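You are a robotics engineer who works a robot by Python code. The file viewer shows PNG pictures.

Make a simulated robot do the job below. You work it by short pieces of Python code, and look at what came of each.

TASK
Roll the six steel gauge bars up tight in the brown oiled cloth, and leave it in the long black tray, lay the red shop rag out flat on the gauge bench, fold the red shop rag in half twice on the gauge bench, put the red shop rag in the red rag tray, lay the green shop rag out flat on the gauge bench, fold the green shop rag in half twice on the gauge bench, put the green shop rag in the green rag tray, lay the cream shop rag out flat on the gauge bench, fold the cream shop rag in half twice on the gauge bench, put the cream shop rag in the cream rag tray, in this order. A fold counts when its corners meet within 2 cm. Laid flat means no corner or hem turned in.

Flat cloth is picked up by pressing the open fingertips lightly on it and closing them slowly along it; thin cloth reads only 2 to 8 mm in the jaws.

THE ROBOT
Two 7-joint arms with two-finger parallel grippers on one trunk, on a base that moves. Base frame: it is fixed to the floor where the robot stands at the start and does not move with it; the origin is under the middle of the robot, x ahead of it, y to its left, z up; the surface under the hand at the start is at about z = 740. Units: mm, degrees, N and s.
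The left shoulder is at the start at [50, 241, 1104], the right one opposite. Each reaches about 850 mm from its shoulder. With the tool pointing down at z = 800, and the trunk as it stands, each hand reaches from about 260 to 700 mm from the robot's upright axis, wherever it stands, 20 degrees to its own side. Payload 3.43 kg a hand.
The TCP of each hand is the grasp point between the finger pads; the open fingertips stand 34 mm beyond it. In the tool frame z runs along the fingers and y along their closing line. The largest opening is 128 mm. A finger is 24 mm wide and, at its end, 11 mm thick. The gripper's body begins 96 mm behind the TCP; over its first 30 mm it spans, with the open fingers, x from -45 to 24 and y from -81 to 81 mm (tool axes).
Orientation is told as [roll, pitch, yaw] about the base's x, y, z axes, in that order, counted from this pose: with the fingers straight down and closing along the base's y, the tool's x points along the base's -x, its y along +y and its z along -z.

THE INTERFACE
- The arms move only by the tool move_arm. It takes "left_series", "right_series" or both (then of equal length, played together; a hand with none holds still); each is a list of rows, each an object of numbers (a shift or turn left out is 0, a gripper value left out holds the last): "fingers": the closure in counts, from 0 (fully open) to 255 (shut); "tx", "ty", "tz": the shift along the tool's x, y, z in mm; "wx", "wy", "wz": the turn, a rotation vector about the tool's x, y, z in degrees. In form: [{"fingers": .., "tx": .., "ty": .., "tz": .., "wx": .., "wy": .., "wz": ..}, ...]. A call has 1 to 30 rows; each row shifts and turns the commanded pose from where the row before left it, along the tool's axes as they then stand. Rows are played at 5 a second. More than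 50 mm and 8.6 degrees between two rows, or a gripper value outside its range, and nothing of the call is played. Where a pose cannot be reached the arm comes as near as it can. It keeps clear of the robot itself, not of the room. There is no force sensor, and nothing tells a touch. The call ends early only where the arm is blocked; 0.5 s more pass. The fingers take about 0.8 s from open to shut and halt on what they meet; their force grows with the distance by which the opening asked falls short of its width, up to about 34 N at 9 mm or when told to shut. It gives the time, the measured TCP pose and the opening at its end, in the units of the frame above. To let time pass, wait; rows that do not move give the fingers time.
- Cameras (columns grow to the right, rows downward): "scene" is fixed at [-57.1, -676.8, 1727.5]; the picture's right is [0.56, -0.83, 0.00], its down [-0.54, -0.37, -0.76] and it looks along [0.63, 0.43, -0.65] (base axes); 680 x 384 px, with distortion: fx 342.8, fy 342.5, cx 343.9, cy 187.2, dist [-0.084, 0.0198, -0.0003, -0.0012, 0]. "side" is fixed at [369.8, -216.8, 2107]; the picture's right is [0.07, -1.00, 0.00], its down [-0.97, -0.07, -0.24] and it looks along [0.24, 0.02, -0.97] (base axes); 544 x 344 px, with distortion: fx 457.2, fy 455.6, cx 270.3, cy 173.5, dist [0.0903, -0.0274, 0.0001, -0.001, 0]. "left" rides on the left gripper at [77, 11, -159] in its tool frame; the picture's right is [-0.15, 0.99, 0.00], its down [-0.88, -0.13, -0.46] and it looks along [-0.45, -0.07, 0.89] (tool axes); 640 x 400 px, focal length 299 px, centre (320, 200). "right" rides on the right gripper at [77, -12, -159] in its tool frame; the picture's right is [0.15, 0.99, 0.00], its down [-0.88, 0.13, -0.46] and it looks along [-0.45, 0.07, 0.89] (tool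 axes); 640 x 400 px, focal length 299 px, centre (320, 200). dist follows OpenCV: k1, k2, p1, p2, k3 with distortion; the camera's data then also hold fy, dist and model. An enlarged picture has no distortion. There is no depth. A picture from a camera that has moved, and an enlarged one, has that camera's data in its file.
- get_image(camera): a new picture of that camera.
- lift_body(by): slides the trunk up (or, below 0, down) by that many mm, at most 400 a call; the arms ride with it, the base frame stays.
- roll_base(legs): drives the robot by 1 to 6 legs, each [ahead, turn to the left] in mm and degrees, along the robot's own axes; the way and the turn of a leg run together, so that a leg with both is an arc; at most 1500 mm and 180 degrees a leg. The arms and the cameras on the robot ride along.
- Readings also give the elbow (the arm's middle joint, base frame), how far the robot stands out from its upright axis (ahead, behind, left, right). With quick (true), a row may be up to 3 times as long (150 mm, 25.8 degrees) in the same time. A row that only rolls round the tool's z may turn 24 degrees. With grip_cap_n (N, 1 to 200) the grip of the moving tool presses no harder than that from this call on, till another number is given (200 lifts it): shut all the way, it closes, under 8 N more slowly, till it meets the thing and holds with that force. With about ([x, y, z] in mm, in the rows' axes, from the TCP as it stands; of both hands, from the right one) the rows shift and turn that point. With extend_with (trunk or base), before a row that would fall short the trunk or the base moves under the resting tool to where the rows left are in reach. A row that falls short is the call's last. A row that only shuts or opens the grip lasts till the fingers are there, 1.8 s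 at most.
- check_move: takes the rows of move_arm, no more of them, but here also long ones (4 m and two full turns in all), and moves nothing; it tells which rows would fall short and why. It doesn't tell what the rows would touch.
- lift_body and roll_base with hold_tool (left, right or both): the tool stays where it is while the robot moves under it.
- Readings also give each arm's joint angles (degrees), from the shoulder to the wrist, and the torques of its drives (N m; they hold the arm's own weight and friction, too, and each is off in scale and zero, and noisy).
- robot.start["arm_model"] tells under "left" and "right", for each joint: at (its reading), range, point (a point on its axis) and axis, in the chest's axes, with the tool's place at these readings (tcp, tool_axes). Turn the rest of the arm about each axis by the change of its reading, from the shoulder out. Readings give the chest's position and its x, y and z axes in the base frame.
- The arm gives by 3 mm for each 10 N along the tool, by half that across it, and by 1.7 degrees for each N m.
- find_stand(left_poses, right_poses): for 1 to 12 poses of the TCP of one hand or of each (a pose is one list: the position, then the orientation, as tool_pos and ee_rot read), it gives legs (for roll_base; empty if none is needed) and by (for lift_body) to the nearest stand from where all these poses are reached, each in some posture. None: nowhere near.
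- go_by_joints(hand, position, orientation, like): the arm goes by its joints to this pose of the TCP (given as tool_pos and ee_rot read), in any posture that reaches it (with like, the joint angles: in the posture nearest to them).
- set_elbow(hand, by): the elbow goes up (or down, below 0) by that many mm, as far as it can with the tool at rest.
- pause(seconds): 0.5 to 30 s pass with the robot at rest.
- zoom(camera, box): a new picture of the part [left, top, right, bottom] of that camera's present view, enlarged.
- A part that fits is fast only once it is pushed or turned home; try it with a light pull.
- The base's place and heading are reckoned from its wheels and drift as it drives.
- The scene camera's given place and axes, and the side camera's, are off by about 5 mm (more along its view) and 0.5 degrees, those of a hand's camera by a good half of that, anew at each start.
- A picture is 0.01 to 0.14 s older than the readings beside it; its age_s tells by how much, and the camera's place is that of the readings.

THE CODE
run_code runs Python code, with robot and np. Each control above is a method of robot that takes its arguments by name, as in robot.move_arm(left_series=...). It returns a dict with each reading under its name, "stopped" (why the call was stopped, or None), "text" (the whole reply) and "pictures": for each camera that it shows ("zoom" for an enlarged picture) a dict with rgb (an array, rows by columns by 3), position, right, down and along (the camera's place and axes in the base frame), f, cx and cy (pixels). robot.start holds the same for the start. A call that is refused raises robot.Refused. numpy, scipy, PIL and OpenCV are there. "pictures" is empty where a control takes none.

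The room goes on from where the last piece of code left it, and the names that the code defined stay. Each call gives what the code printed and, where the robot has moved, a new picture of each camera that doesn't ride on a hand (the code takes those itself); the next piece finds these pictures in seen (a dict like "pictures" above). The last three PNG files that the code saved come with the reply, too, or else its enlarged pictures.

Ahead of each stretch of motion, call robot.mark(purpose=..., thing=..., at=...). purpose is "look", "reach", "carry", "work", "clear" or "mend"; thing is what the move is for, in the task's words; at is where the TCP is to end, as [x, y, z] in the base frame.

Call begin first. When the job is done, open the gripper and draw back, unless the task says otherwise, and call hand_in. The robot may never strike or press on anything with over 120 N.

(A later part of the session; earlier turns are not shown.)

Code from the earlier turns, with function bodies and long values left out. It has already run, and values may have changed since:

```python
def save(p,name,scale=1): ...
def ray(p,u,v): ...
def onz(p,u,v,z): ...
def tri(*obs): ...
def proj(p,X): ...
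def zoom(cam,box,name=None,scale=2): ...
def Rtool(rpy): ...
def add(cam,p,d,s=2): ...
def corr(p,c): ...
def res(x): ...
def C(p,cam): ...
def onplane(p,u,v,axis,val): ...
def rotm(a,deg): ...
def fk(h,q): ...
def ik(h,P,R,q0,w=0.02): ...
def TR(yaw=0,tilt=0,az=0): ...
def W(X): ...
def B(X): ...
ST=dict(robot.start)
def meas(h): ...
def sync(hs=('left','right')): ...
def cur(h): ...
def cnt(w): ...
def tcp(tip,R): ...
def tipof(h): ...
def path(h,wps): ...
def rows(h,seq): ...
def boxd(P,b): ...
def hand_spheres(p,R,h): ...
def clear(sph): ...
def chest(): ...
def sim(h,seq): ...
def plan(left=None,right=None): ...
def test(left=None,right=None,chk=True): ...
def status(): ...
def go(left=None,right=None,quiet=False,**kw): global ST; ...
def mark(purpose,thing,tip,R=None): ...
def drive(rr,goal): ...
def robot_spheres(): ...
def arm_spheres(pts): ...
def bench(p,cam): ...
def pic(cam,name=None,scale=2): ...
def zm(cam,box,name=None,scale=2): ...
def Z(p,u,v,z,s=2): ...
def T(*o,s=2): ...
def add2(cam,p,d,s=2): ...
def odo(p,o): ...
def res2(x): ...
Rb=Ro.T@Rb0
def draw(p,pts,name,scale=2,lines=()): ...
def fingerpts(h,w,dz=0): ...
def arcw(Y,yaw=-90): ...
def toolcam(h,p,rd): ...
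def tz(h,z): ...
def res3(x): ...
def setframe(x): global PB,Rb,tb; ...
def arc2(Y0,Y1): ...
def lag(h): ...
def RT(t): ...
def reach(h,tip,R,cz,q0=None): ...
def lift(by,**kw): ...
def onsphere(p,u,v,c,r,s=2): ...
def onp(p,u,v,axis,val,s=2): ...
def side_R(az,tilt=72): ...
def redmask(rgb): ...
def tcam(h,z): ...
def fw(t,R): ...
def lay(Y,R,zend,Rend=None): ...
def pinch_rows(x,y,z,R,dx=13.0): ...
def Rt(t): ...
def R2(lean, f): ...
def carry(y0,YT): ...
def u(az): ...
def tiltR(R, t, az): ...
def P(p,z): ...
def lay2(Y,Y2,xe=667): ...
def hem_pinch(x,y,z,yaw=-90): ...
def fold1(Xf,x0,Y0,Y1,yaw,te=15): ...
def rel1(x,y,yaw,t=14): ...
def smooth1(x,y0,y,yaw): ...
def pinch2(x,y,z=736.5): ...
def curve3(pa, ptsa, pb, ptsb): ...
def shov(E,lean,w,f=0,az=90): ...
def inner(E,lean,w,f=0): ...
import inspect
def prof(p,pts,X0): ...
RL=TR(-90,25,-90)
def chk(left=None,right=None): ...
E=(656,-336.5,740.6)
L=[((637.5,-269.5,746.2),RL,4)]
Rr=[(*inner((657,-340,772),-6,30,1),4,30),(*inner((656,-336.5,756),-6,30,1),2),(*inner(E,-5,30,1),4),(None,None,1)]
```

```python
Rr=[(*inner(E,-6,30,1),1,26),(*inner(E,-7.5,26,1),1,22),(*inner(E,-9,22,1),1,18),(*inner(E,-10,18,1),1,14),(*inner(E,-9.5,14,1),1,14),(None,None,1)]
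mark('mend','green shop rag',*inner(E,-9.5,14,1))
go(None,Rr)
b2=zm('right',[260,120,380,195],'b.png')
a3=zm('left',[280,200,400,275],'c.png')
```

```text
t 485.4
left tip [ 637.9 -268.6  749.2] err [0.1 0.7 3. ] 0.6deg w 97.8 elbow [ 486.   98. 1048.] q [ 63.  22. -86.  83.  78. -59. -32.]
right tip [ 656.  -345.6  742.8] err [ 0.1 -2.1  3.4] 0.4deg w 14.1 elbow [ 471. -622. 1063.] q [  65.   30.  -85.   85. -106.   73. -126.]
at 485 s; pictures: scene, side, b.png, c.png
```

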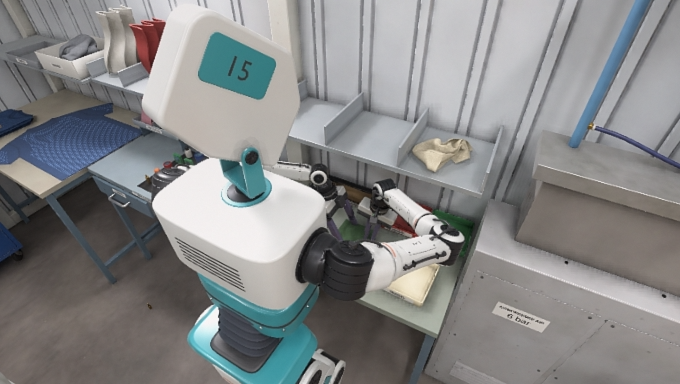

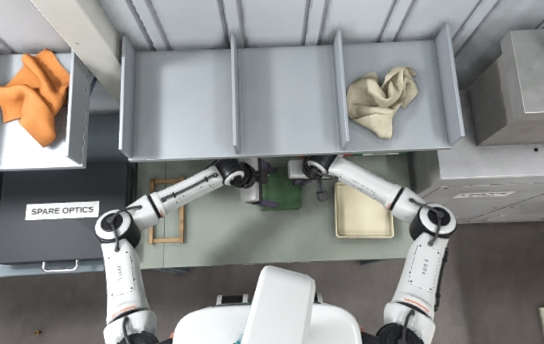

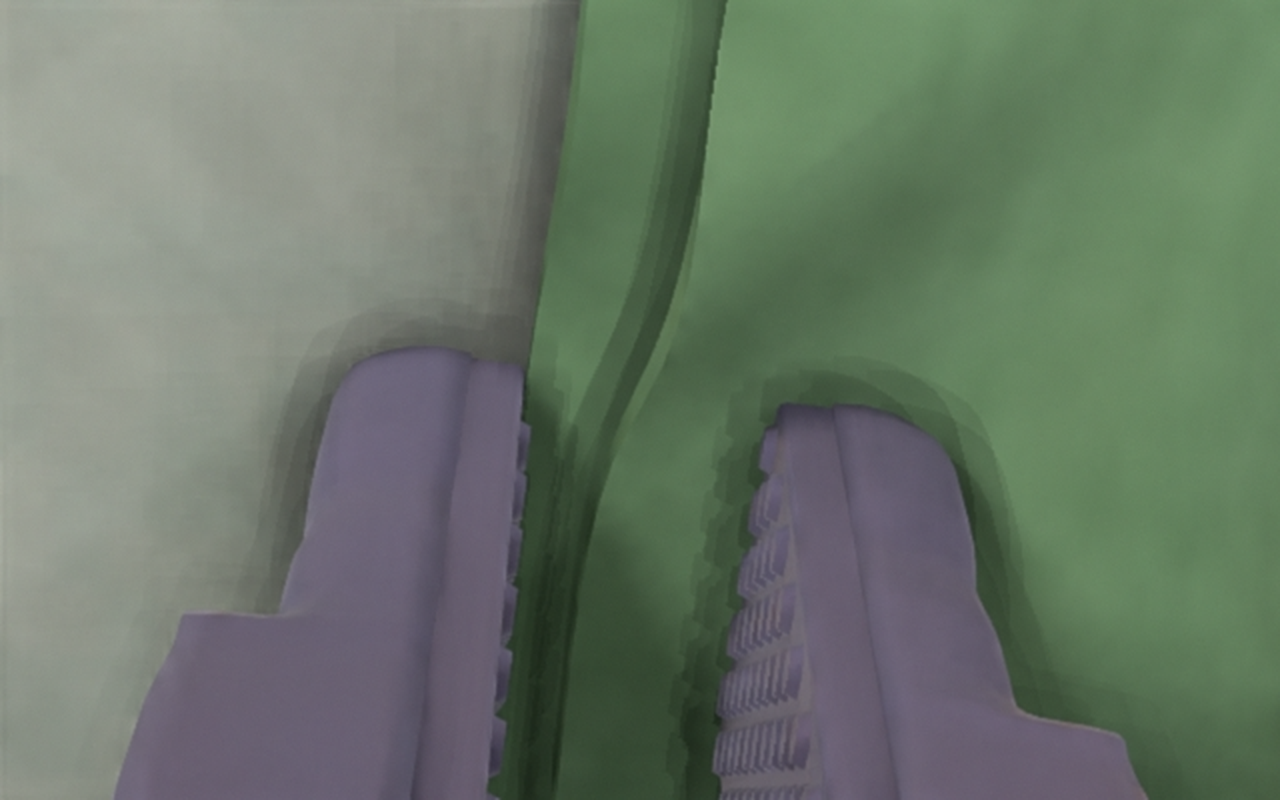

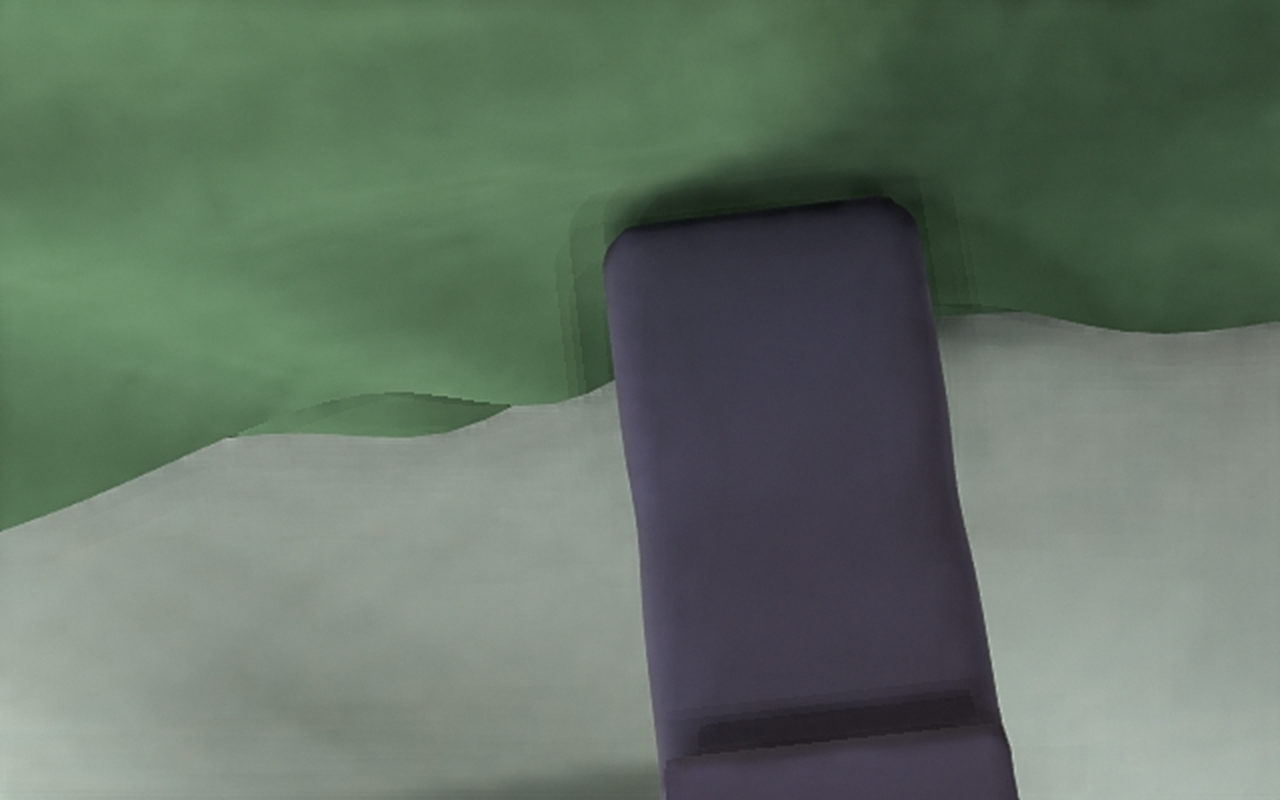

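```python
E=(656,-335.5,740.0)
Rr=[(None,None,1,11),(*inner(E,-12,10.5,1),2,[9,7]),(*inner(E,-14,6.5,1),2,6.5),(None,None,1)]
mark('mend','green shop rag',*inner(E,-14,6.5,1))
go(None,Rr)
b2=zm('right',[220,110,420,235],'a.png')
a3=zm('left',[170,60,450,270],'b.png')
a2=zm('scene',[335,212,385,252],'c.png')
```

```text
t 487.9
left tip [ 637.9 -268.6  749.2] err [0.  0.7 3. ] 0.7deg w 97.8 elbow [ 486.   98. 1048.] q [ 63.  22. -86.  83.  78. -59. -32.]
right tip [ 656.4 -338.9  744. ] err [ 0.3 -0.2  4.8] 0.3deg w 7.2 elbow [ 458. -627. 1064.] q [  63.   32.  -83.   85. -104.   69. -128.]
at 488 s; pictures: scene, side, a.png, b.png, c.png
```

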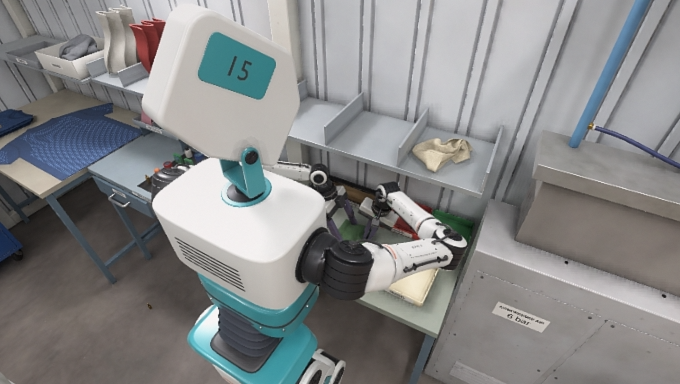

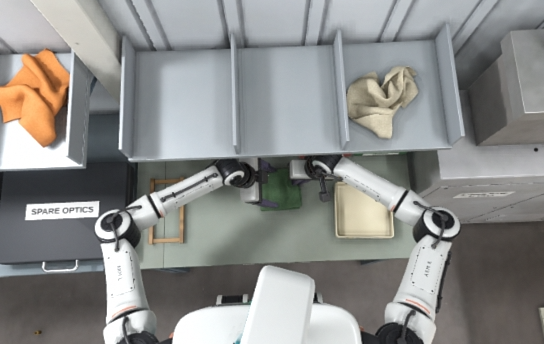

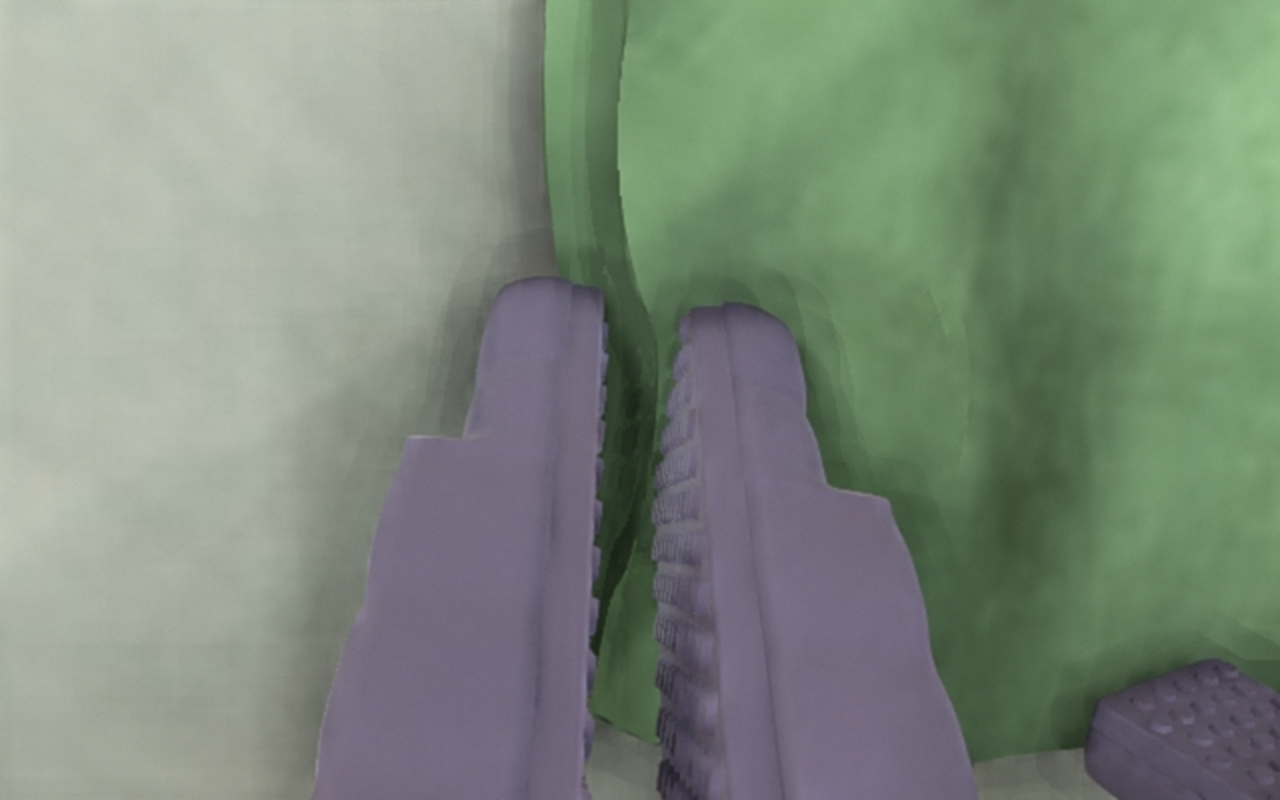

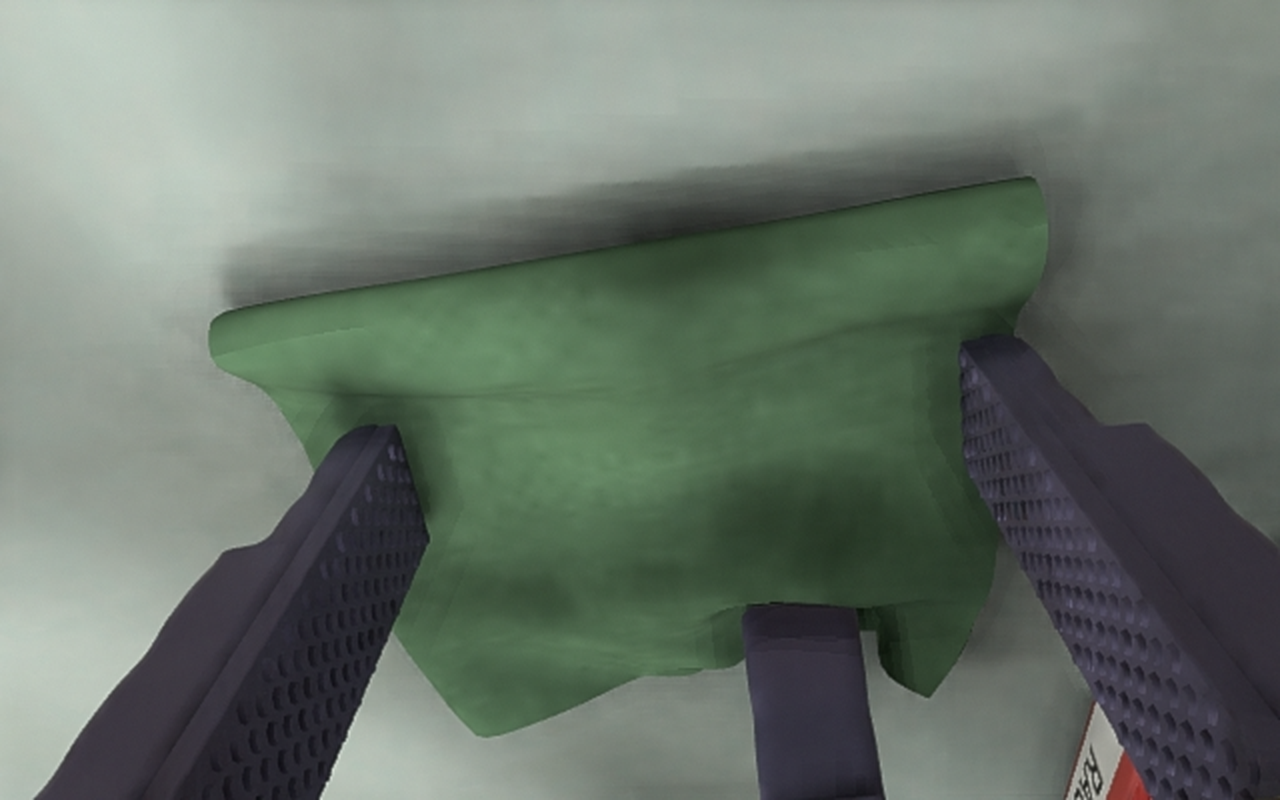

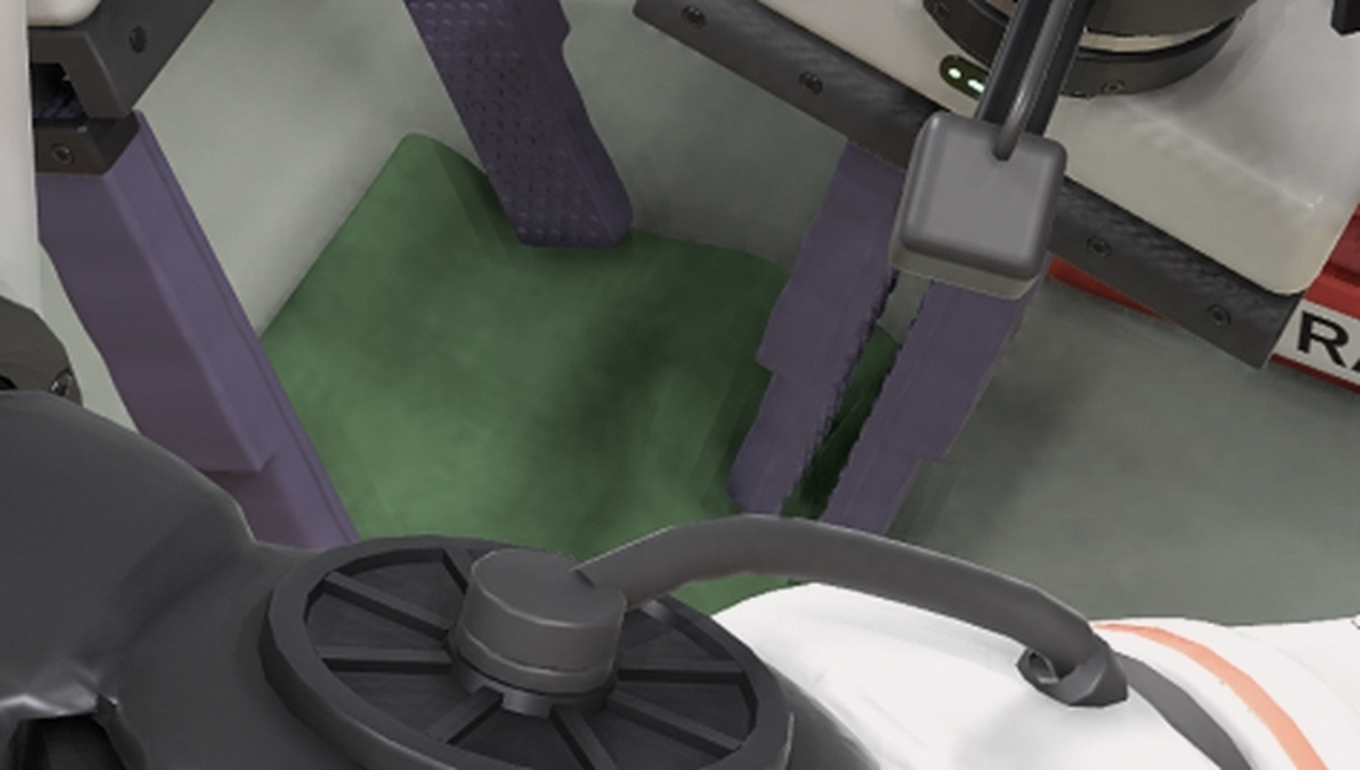

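```python
Rr=[(None,None,1,0),(*inner(E,-12,2.5,1),2,0),(None,None,2),((654,-328,772),R2(-20,5),3),((650,-292,803),R2(-28,15),3),((645,-240,822),R2(-32,24),3)]
L=[((637.5,-267,764),RL,2),((610,-170,815),TR(-70,22,-60),4,60),((560,-20,850),TR(-30,18,-30),6,40)]
test(L,Rr)
```

```text
sim left ik err 0.0 clearance (33, 'shelf', 8, 3) q end [ 64.  69. -78. 133.  64. -72.  36.] j4 83.0 133.0 |j6| 72.0 |j7| 36.0
 sim right ik err 0.0 clearance (36, 'shelf', 29, 8) q end [  56.   38.  -78.  110. -128.   52. -114.] j4 84.0 110.0 |j6| 70.0 |j7| 129.0
  left 14 rows, max step 34.9 mm 6.6 deg
  right 14 rows, max step 21.2 mm 4.3 deg
  hand-hand gap (51, 0)
   every row is in reach
at 488 s; pictures: scene, side
```

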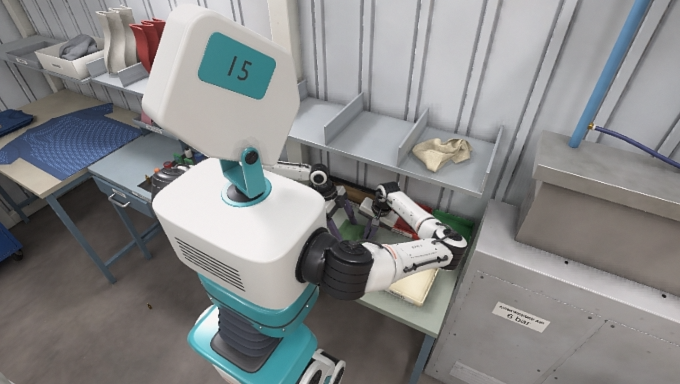

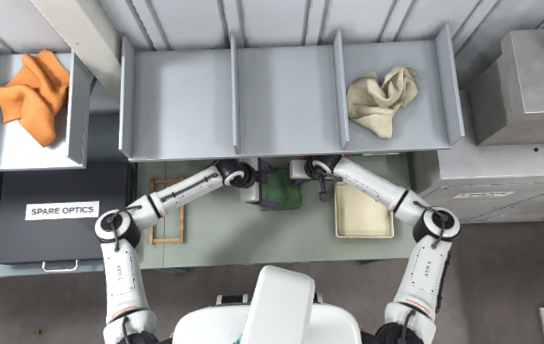

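```python
mark('mend','green shop rag',(645,-240,822),R2(-32,24))
go(L,Rr)
a1=zm('side',[235,150,325,220],'a.png')
b1=pic('right','b.png')
a2=zm('scene',[330,200,400,256],'c.png')
```

```text
t 491.3
left tip [560.4 -18.3 852.7] err [0.4 1.5 2.7] 0.4deg w 39.7 elbow [ 339.  281. 1128.] q [ 64.  69. -78. 134.  64. -73.  36.]
right tip [ 645.4 -237.2  821.8] err [ 0.3  2.8 -0.2] 0.2deg w 1.3 elbow [ 432. -656. 1044.] q [  57.   38.  -79.  111. -128.   51. -113.]
at 492 s; pictures: scene, side, a.png, b.png, c.png
```

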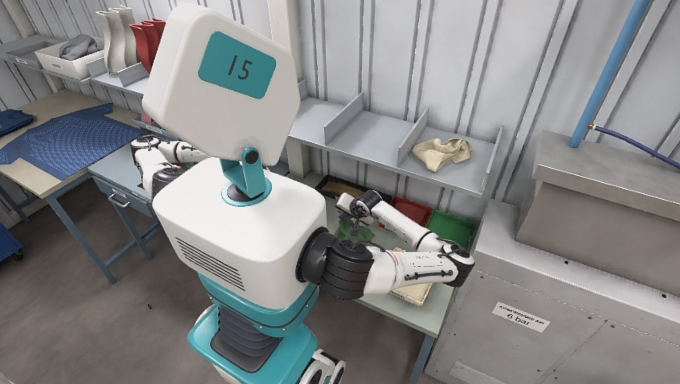

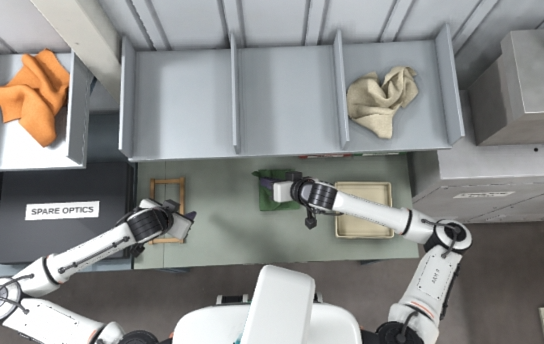

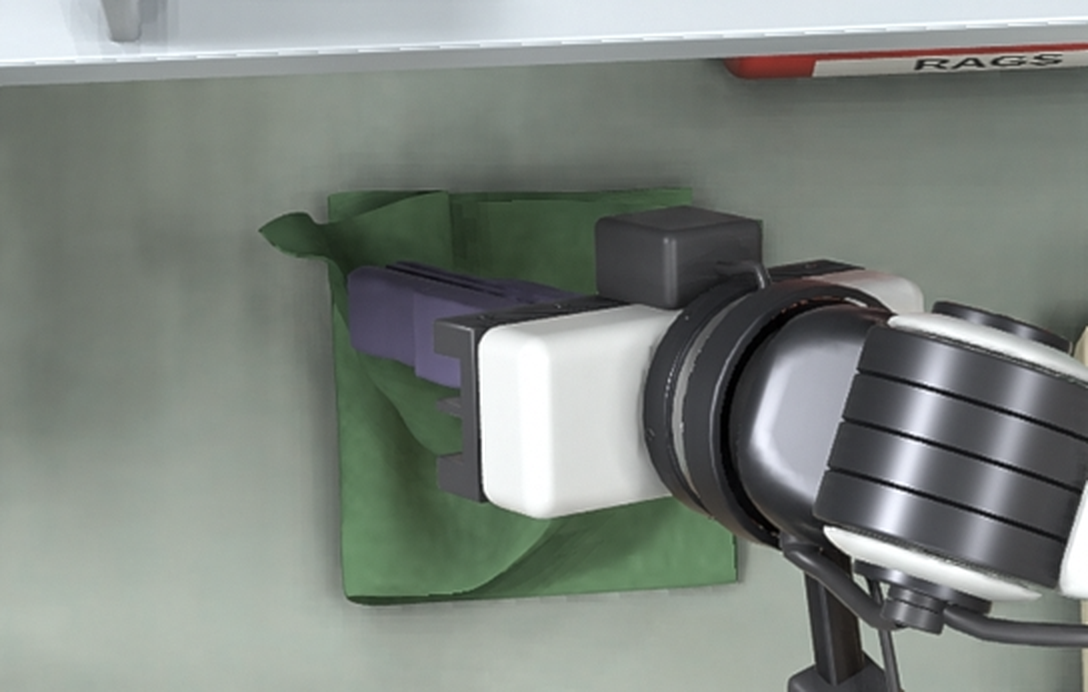

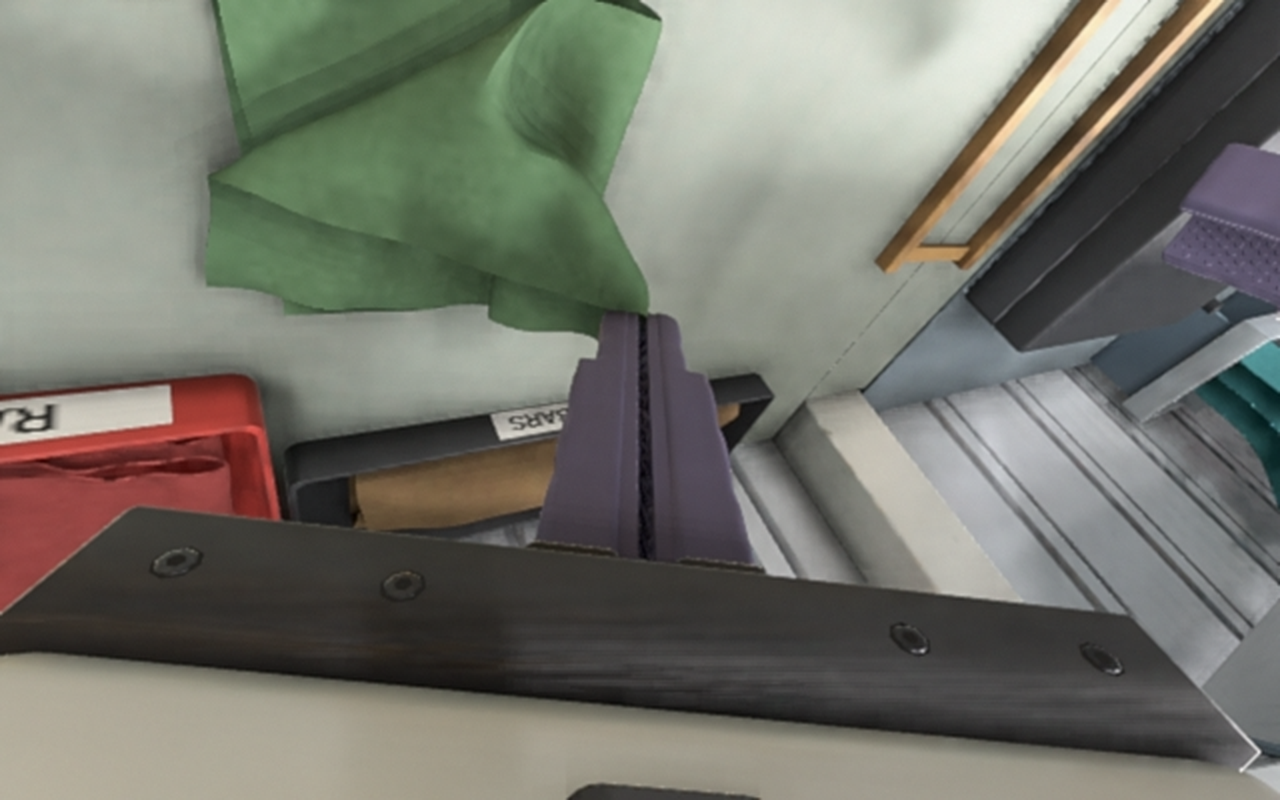

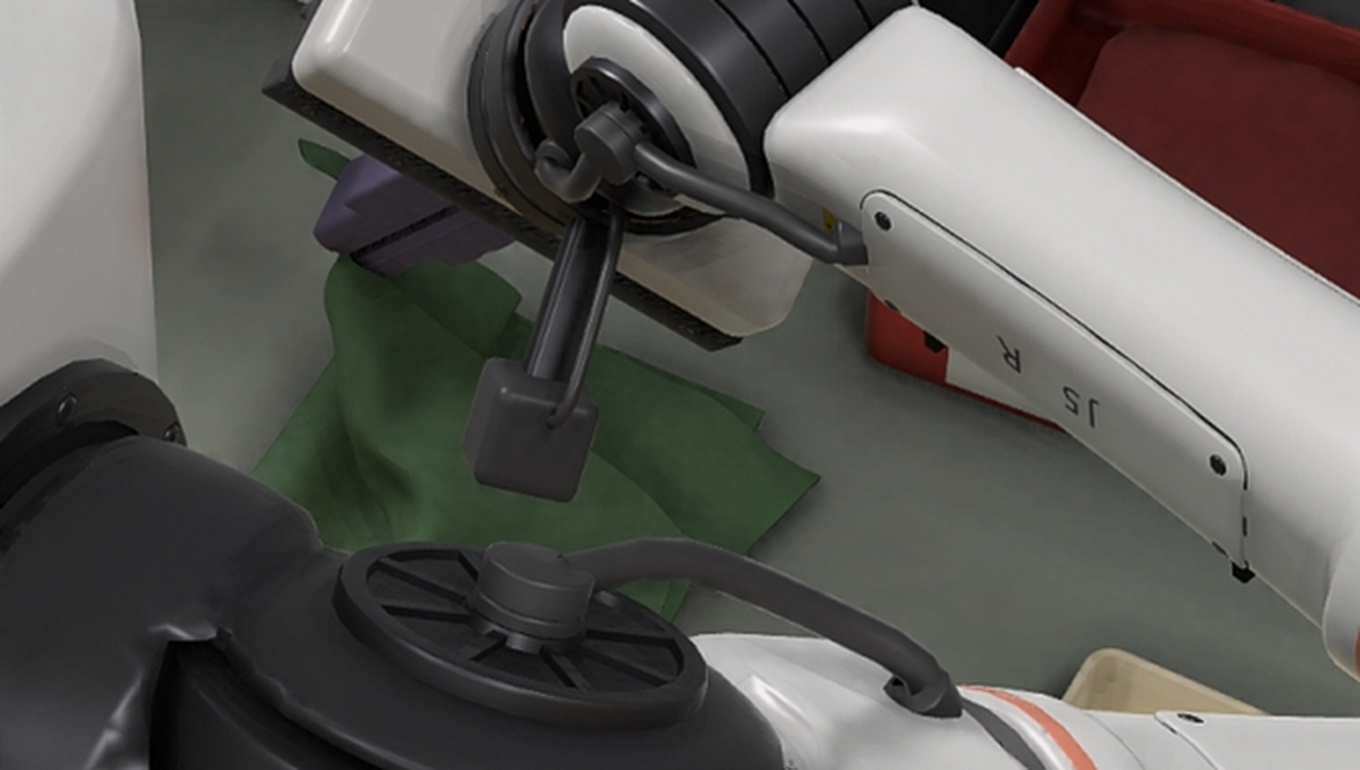

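```python
Rr=[((642,-180,822),R2(-32,24),3),((645,-135,798),R2(-30,16),3),((652,-116,770),R2(-28,8),3)]
test(None,Rr)
mark('mend','green shop rag',(652,-116,770),R2(-28,8))
go(None,Rr)
a1=zm('side',[225,150,325,220],'a.png')
b1=pic('right','b.png')
a3=pic('left','c.png')
```

```text
sim right ik err 0.0 clearance (57, 'shelf', 8, 5) q end [  59.    9.  -79.   78. -116.   60. -117.] j4 78.0 110.0 |j6| 60.0 |j7| 117.0
  right 9 rows, max step 22.9 mm 2.7 deg
  hand-hand gap (101, 4)
   every row is in reach
t 494.3
left tip [560.6 -18.4 852.6] err [0.5 1.3 2.6] 0.4deg w 39.7 elbow [ 339.  281. 1128.] q [ 64.  69. -78. 134.  64. -73.  36.]
right tip [ 652.1 -114.5  770.1] err [0.  1.5 0.1] 0.3deg w 1.3 elbow [ 484. -506. 1029.] q [  59.    8.  -80.   78. -116.   59. -116.]
at 494 s; pictures: scene, side, a.png, b.png, c.png
```

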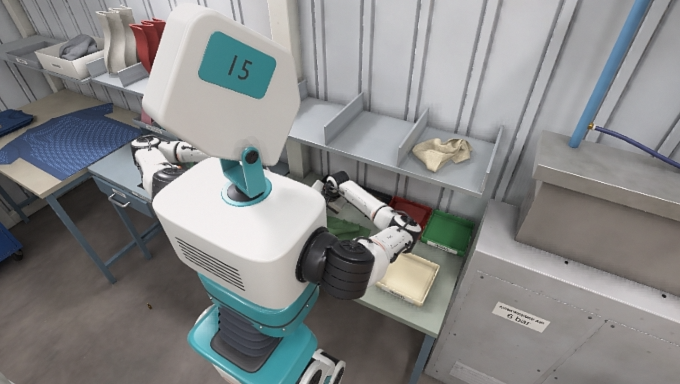

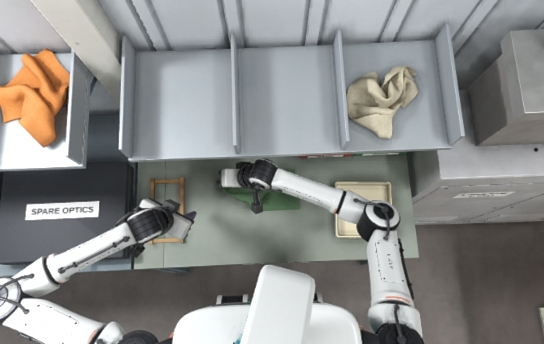

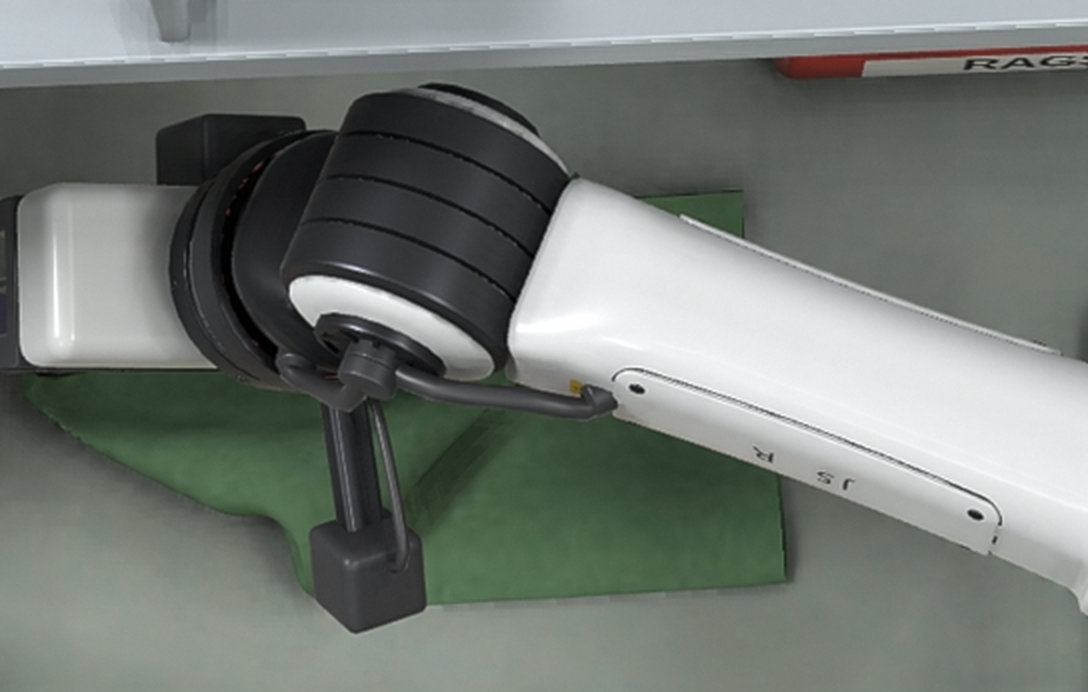

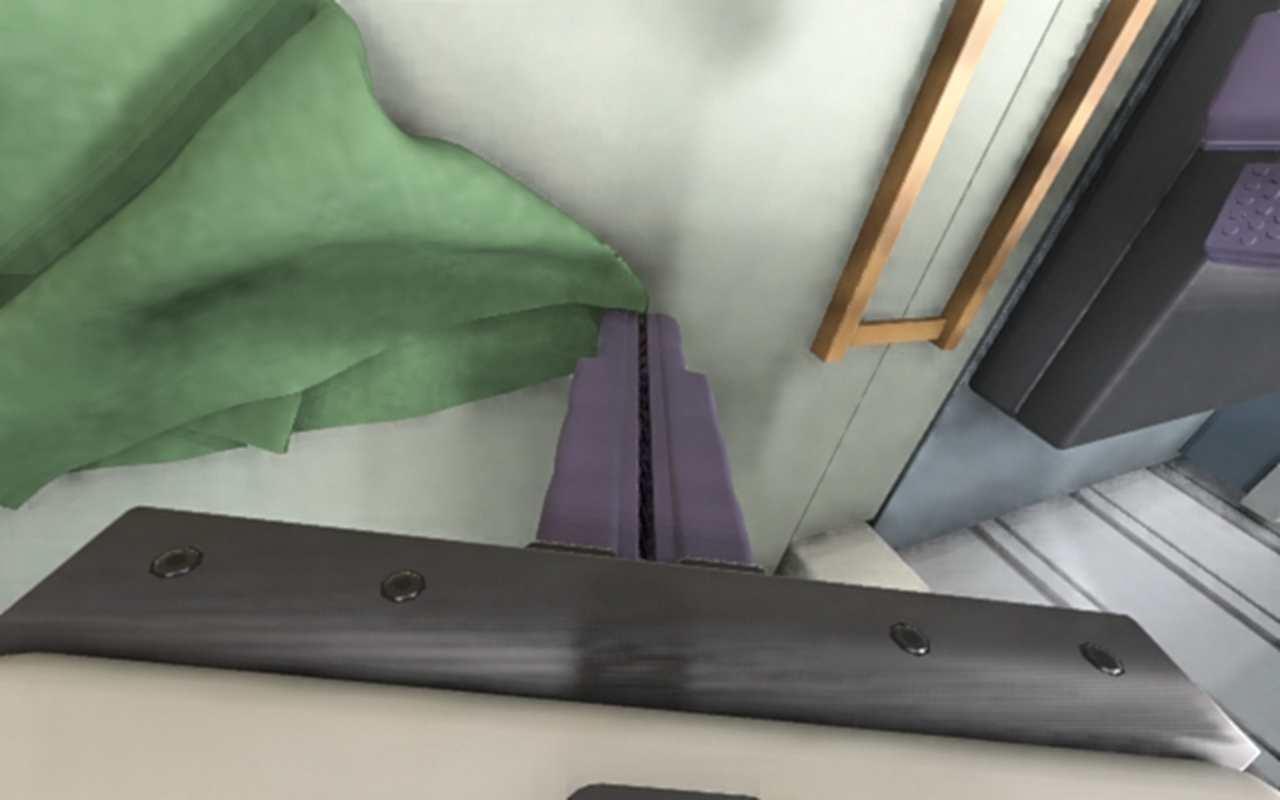

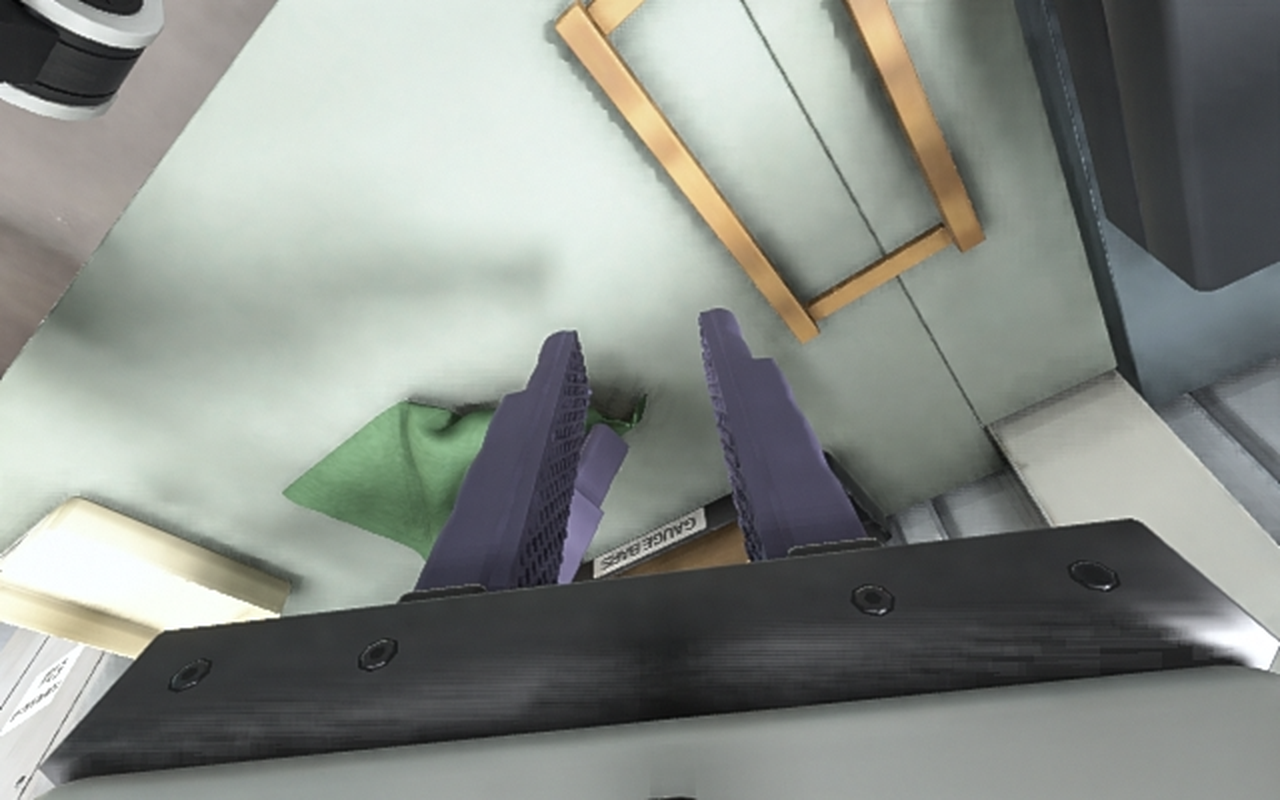

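```python
a3=zm('left',[260,170,350,230],'a.png')
a1=zm('side',[205,150,285,215],'b.png')
a2=zm('scene',[315,200,385,252],'c.png')
print('near corner?',Z(b1,286,452,752).round(1))
```

```text
near corner? [ 696.1 -222.7  752. ]
at 494 s; pictures: a.png, b.png, c.png
```

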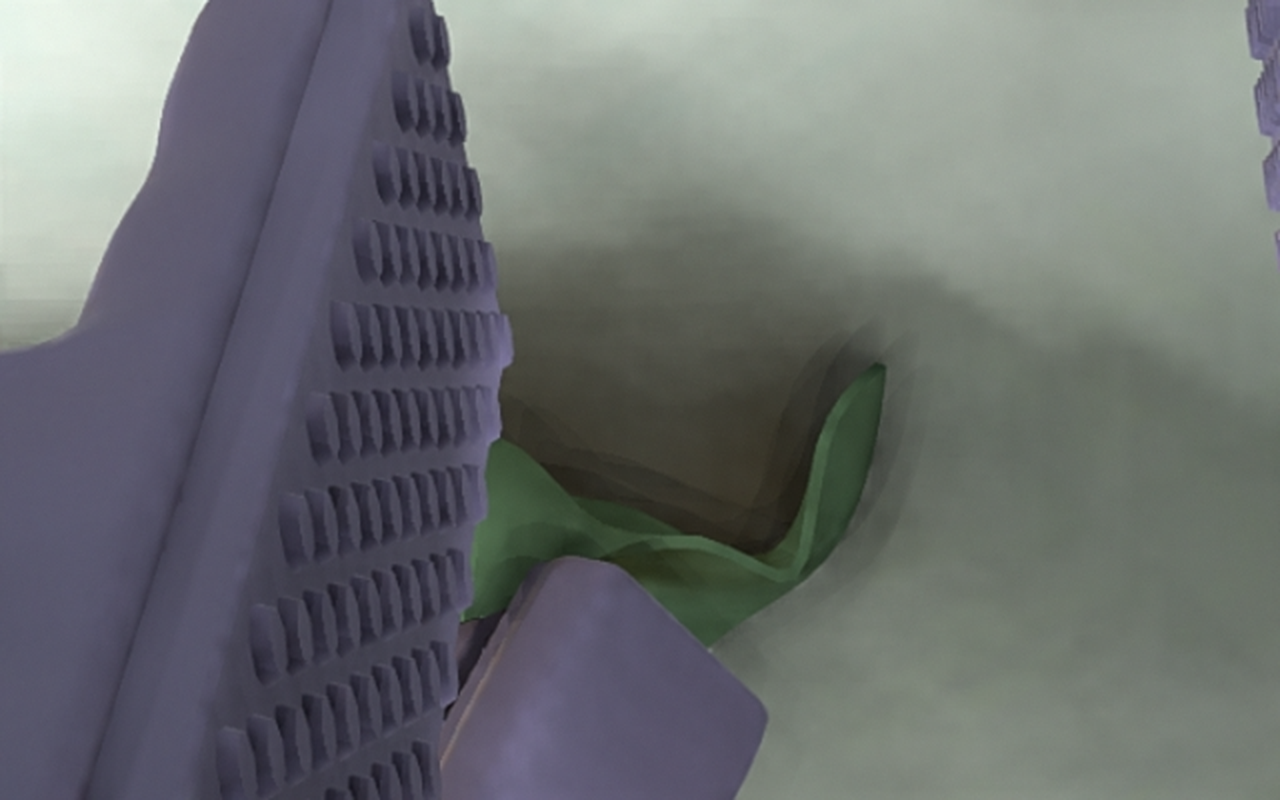

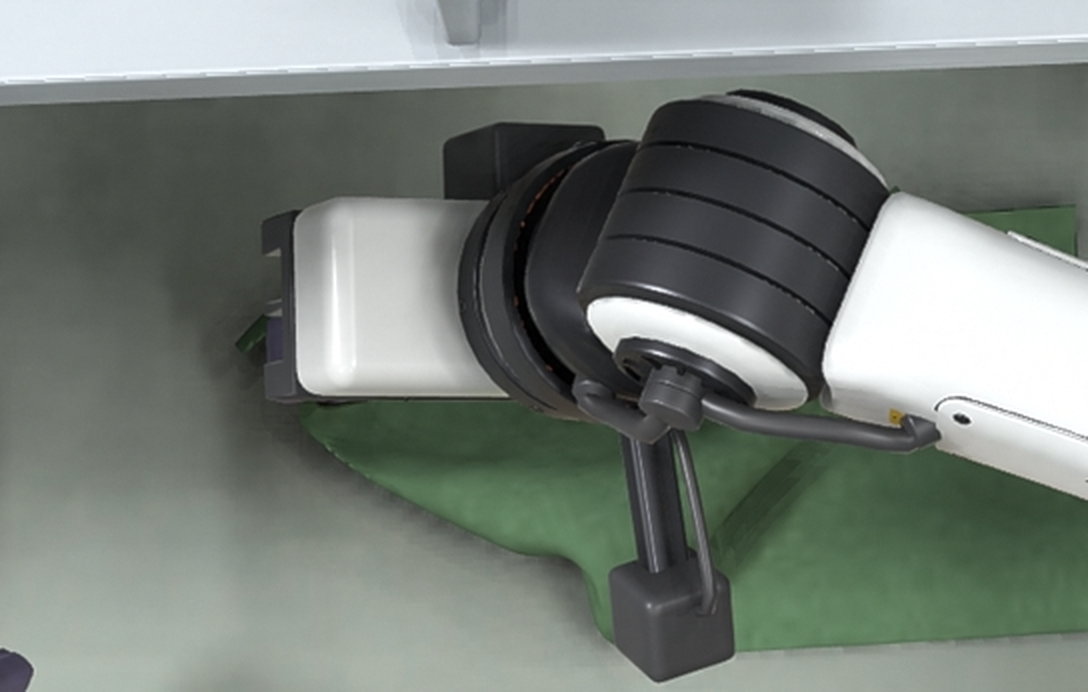

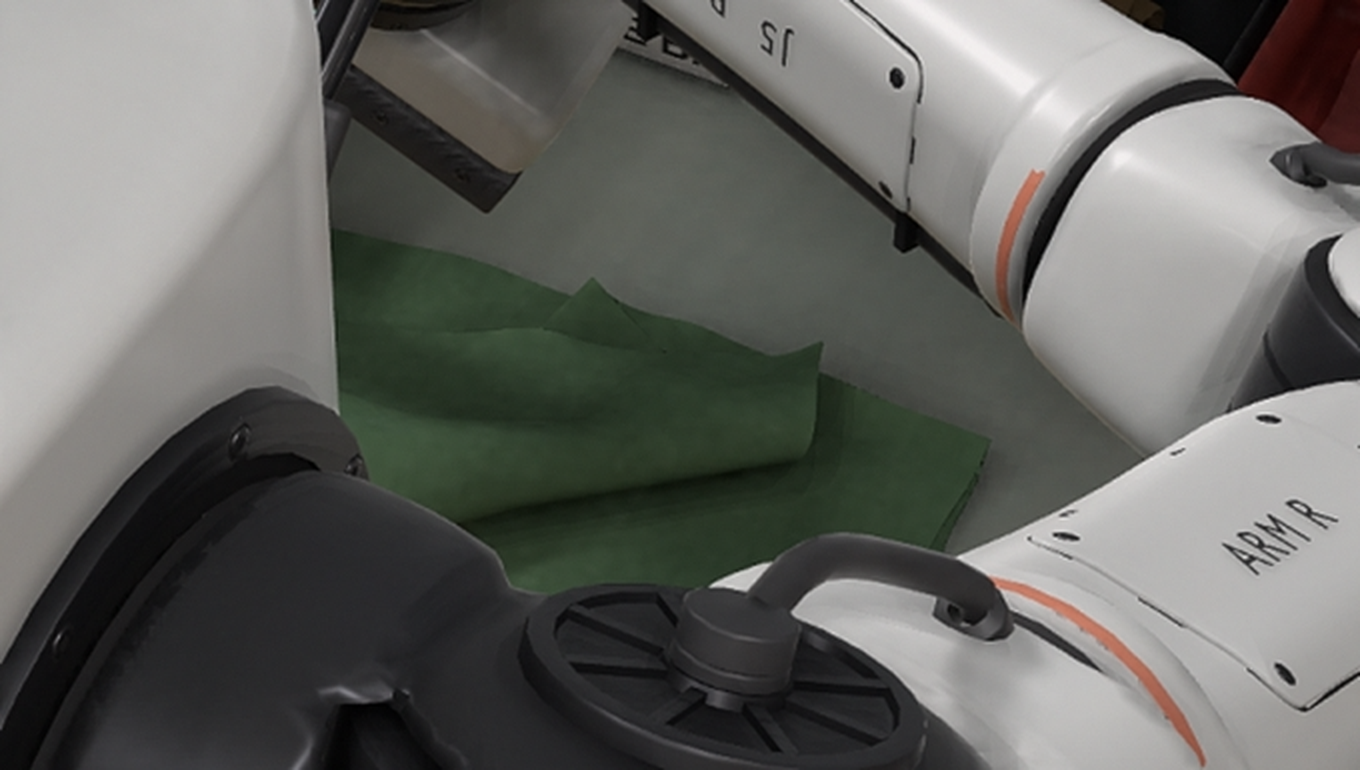

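```python
Rr=[((648,-116,756),R2(-26,6),2),(None,None,2,22),((640,-140,795),R2(-24,8),3,26),((600,-250,825),TR(-30,16,50),4,35),((560,-372,830),TR(-75,8,20),6,35)]
test(None,Rr)
mark('mend','green shop rag',(560,-372,830),TR(-75,8,20))
go(None,Rr)
a1=zm('side',[215,150,325,220],'a.png')
b1=pic('right','b.png')
a2=zm('scene',[315,200,385,252],'c.png')
```

```text
sim right ik err 0.0 clearance (26, 'shelf', 8, 7) q end [  57.   40.  -70.  121. -120.   96.  -31.] j4 74.0 121.0 |j6| 96.0 |j7| 118.0
  right 17 rows, max step 34.1 mm 8.2 deg
  hand-hand gap (107, 6)
   every row is in reach
t 498.6
left tip [560.5 -18.2 852.4] err [0.5 1.5 2.4] 0.4deg w 39.7 elbow [ 339.  284. 1129.] q [ 64.  69. -78. 134.  64. -73.  36.]
right tip [ 560.3 -372.4  830.7] err [ 0.2 -0.4  0.7] 0.4deg w 35.4 elbow [ 431. -663. 1044.] q [  56.   39.  -69.  122. -120.   97.  -31.]
at 499 s; pictures: scene, side, a.png, b.png, c.png
```

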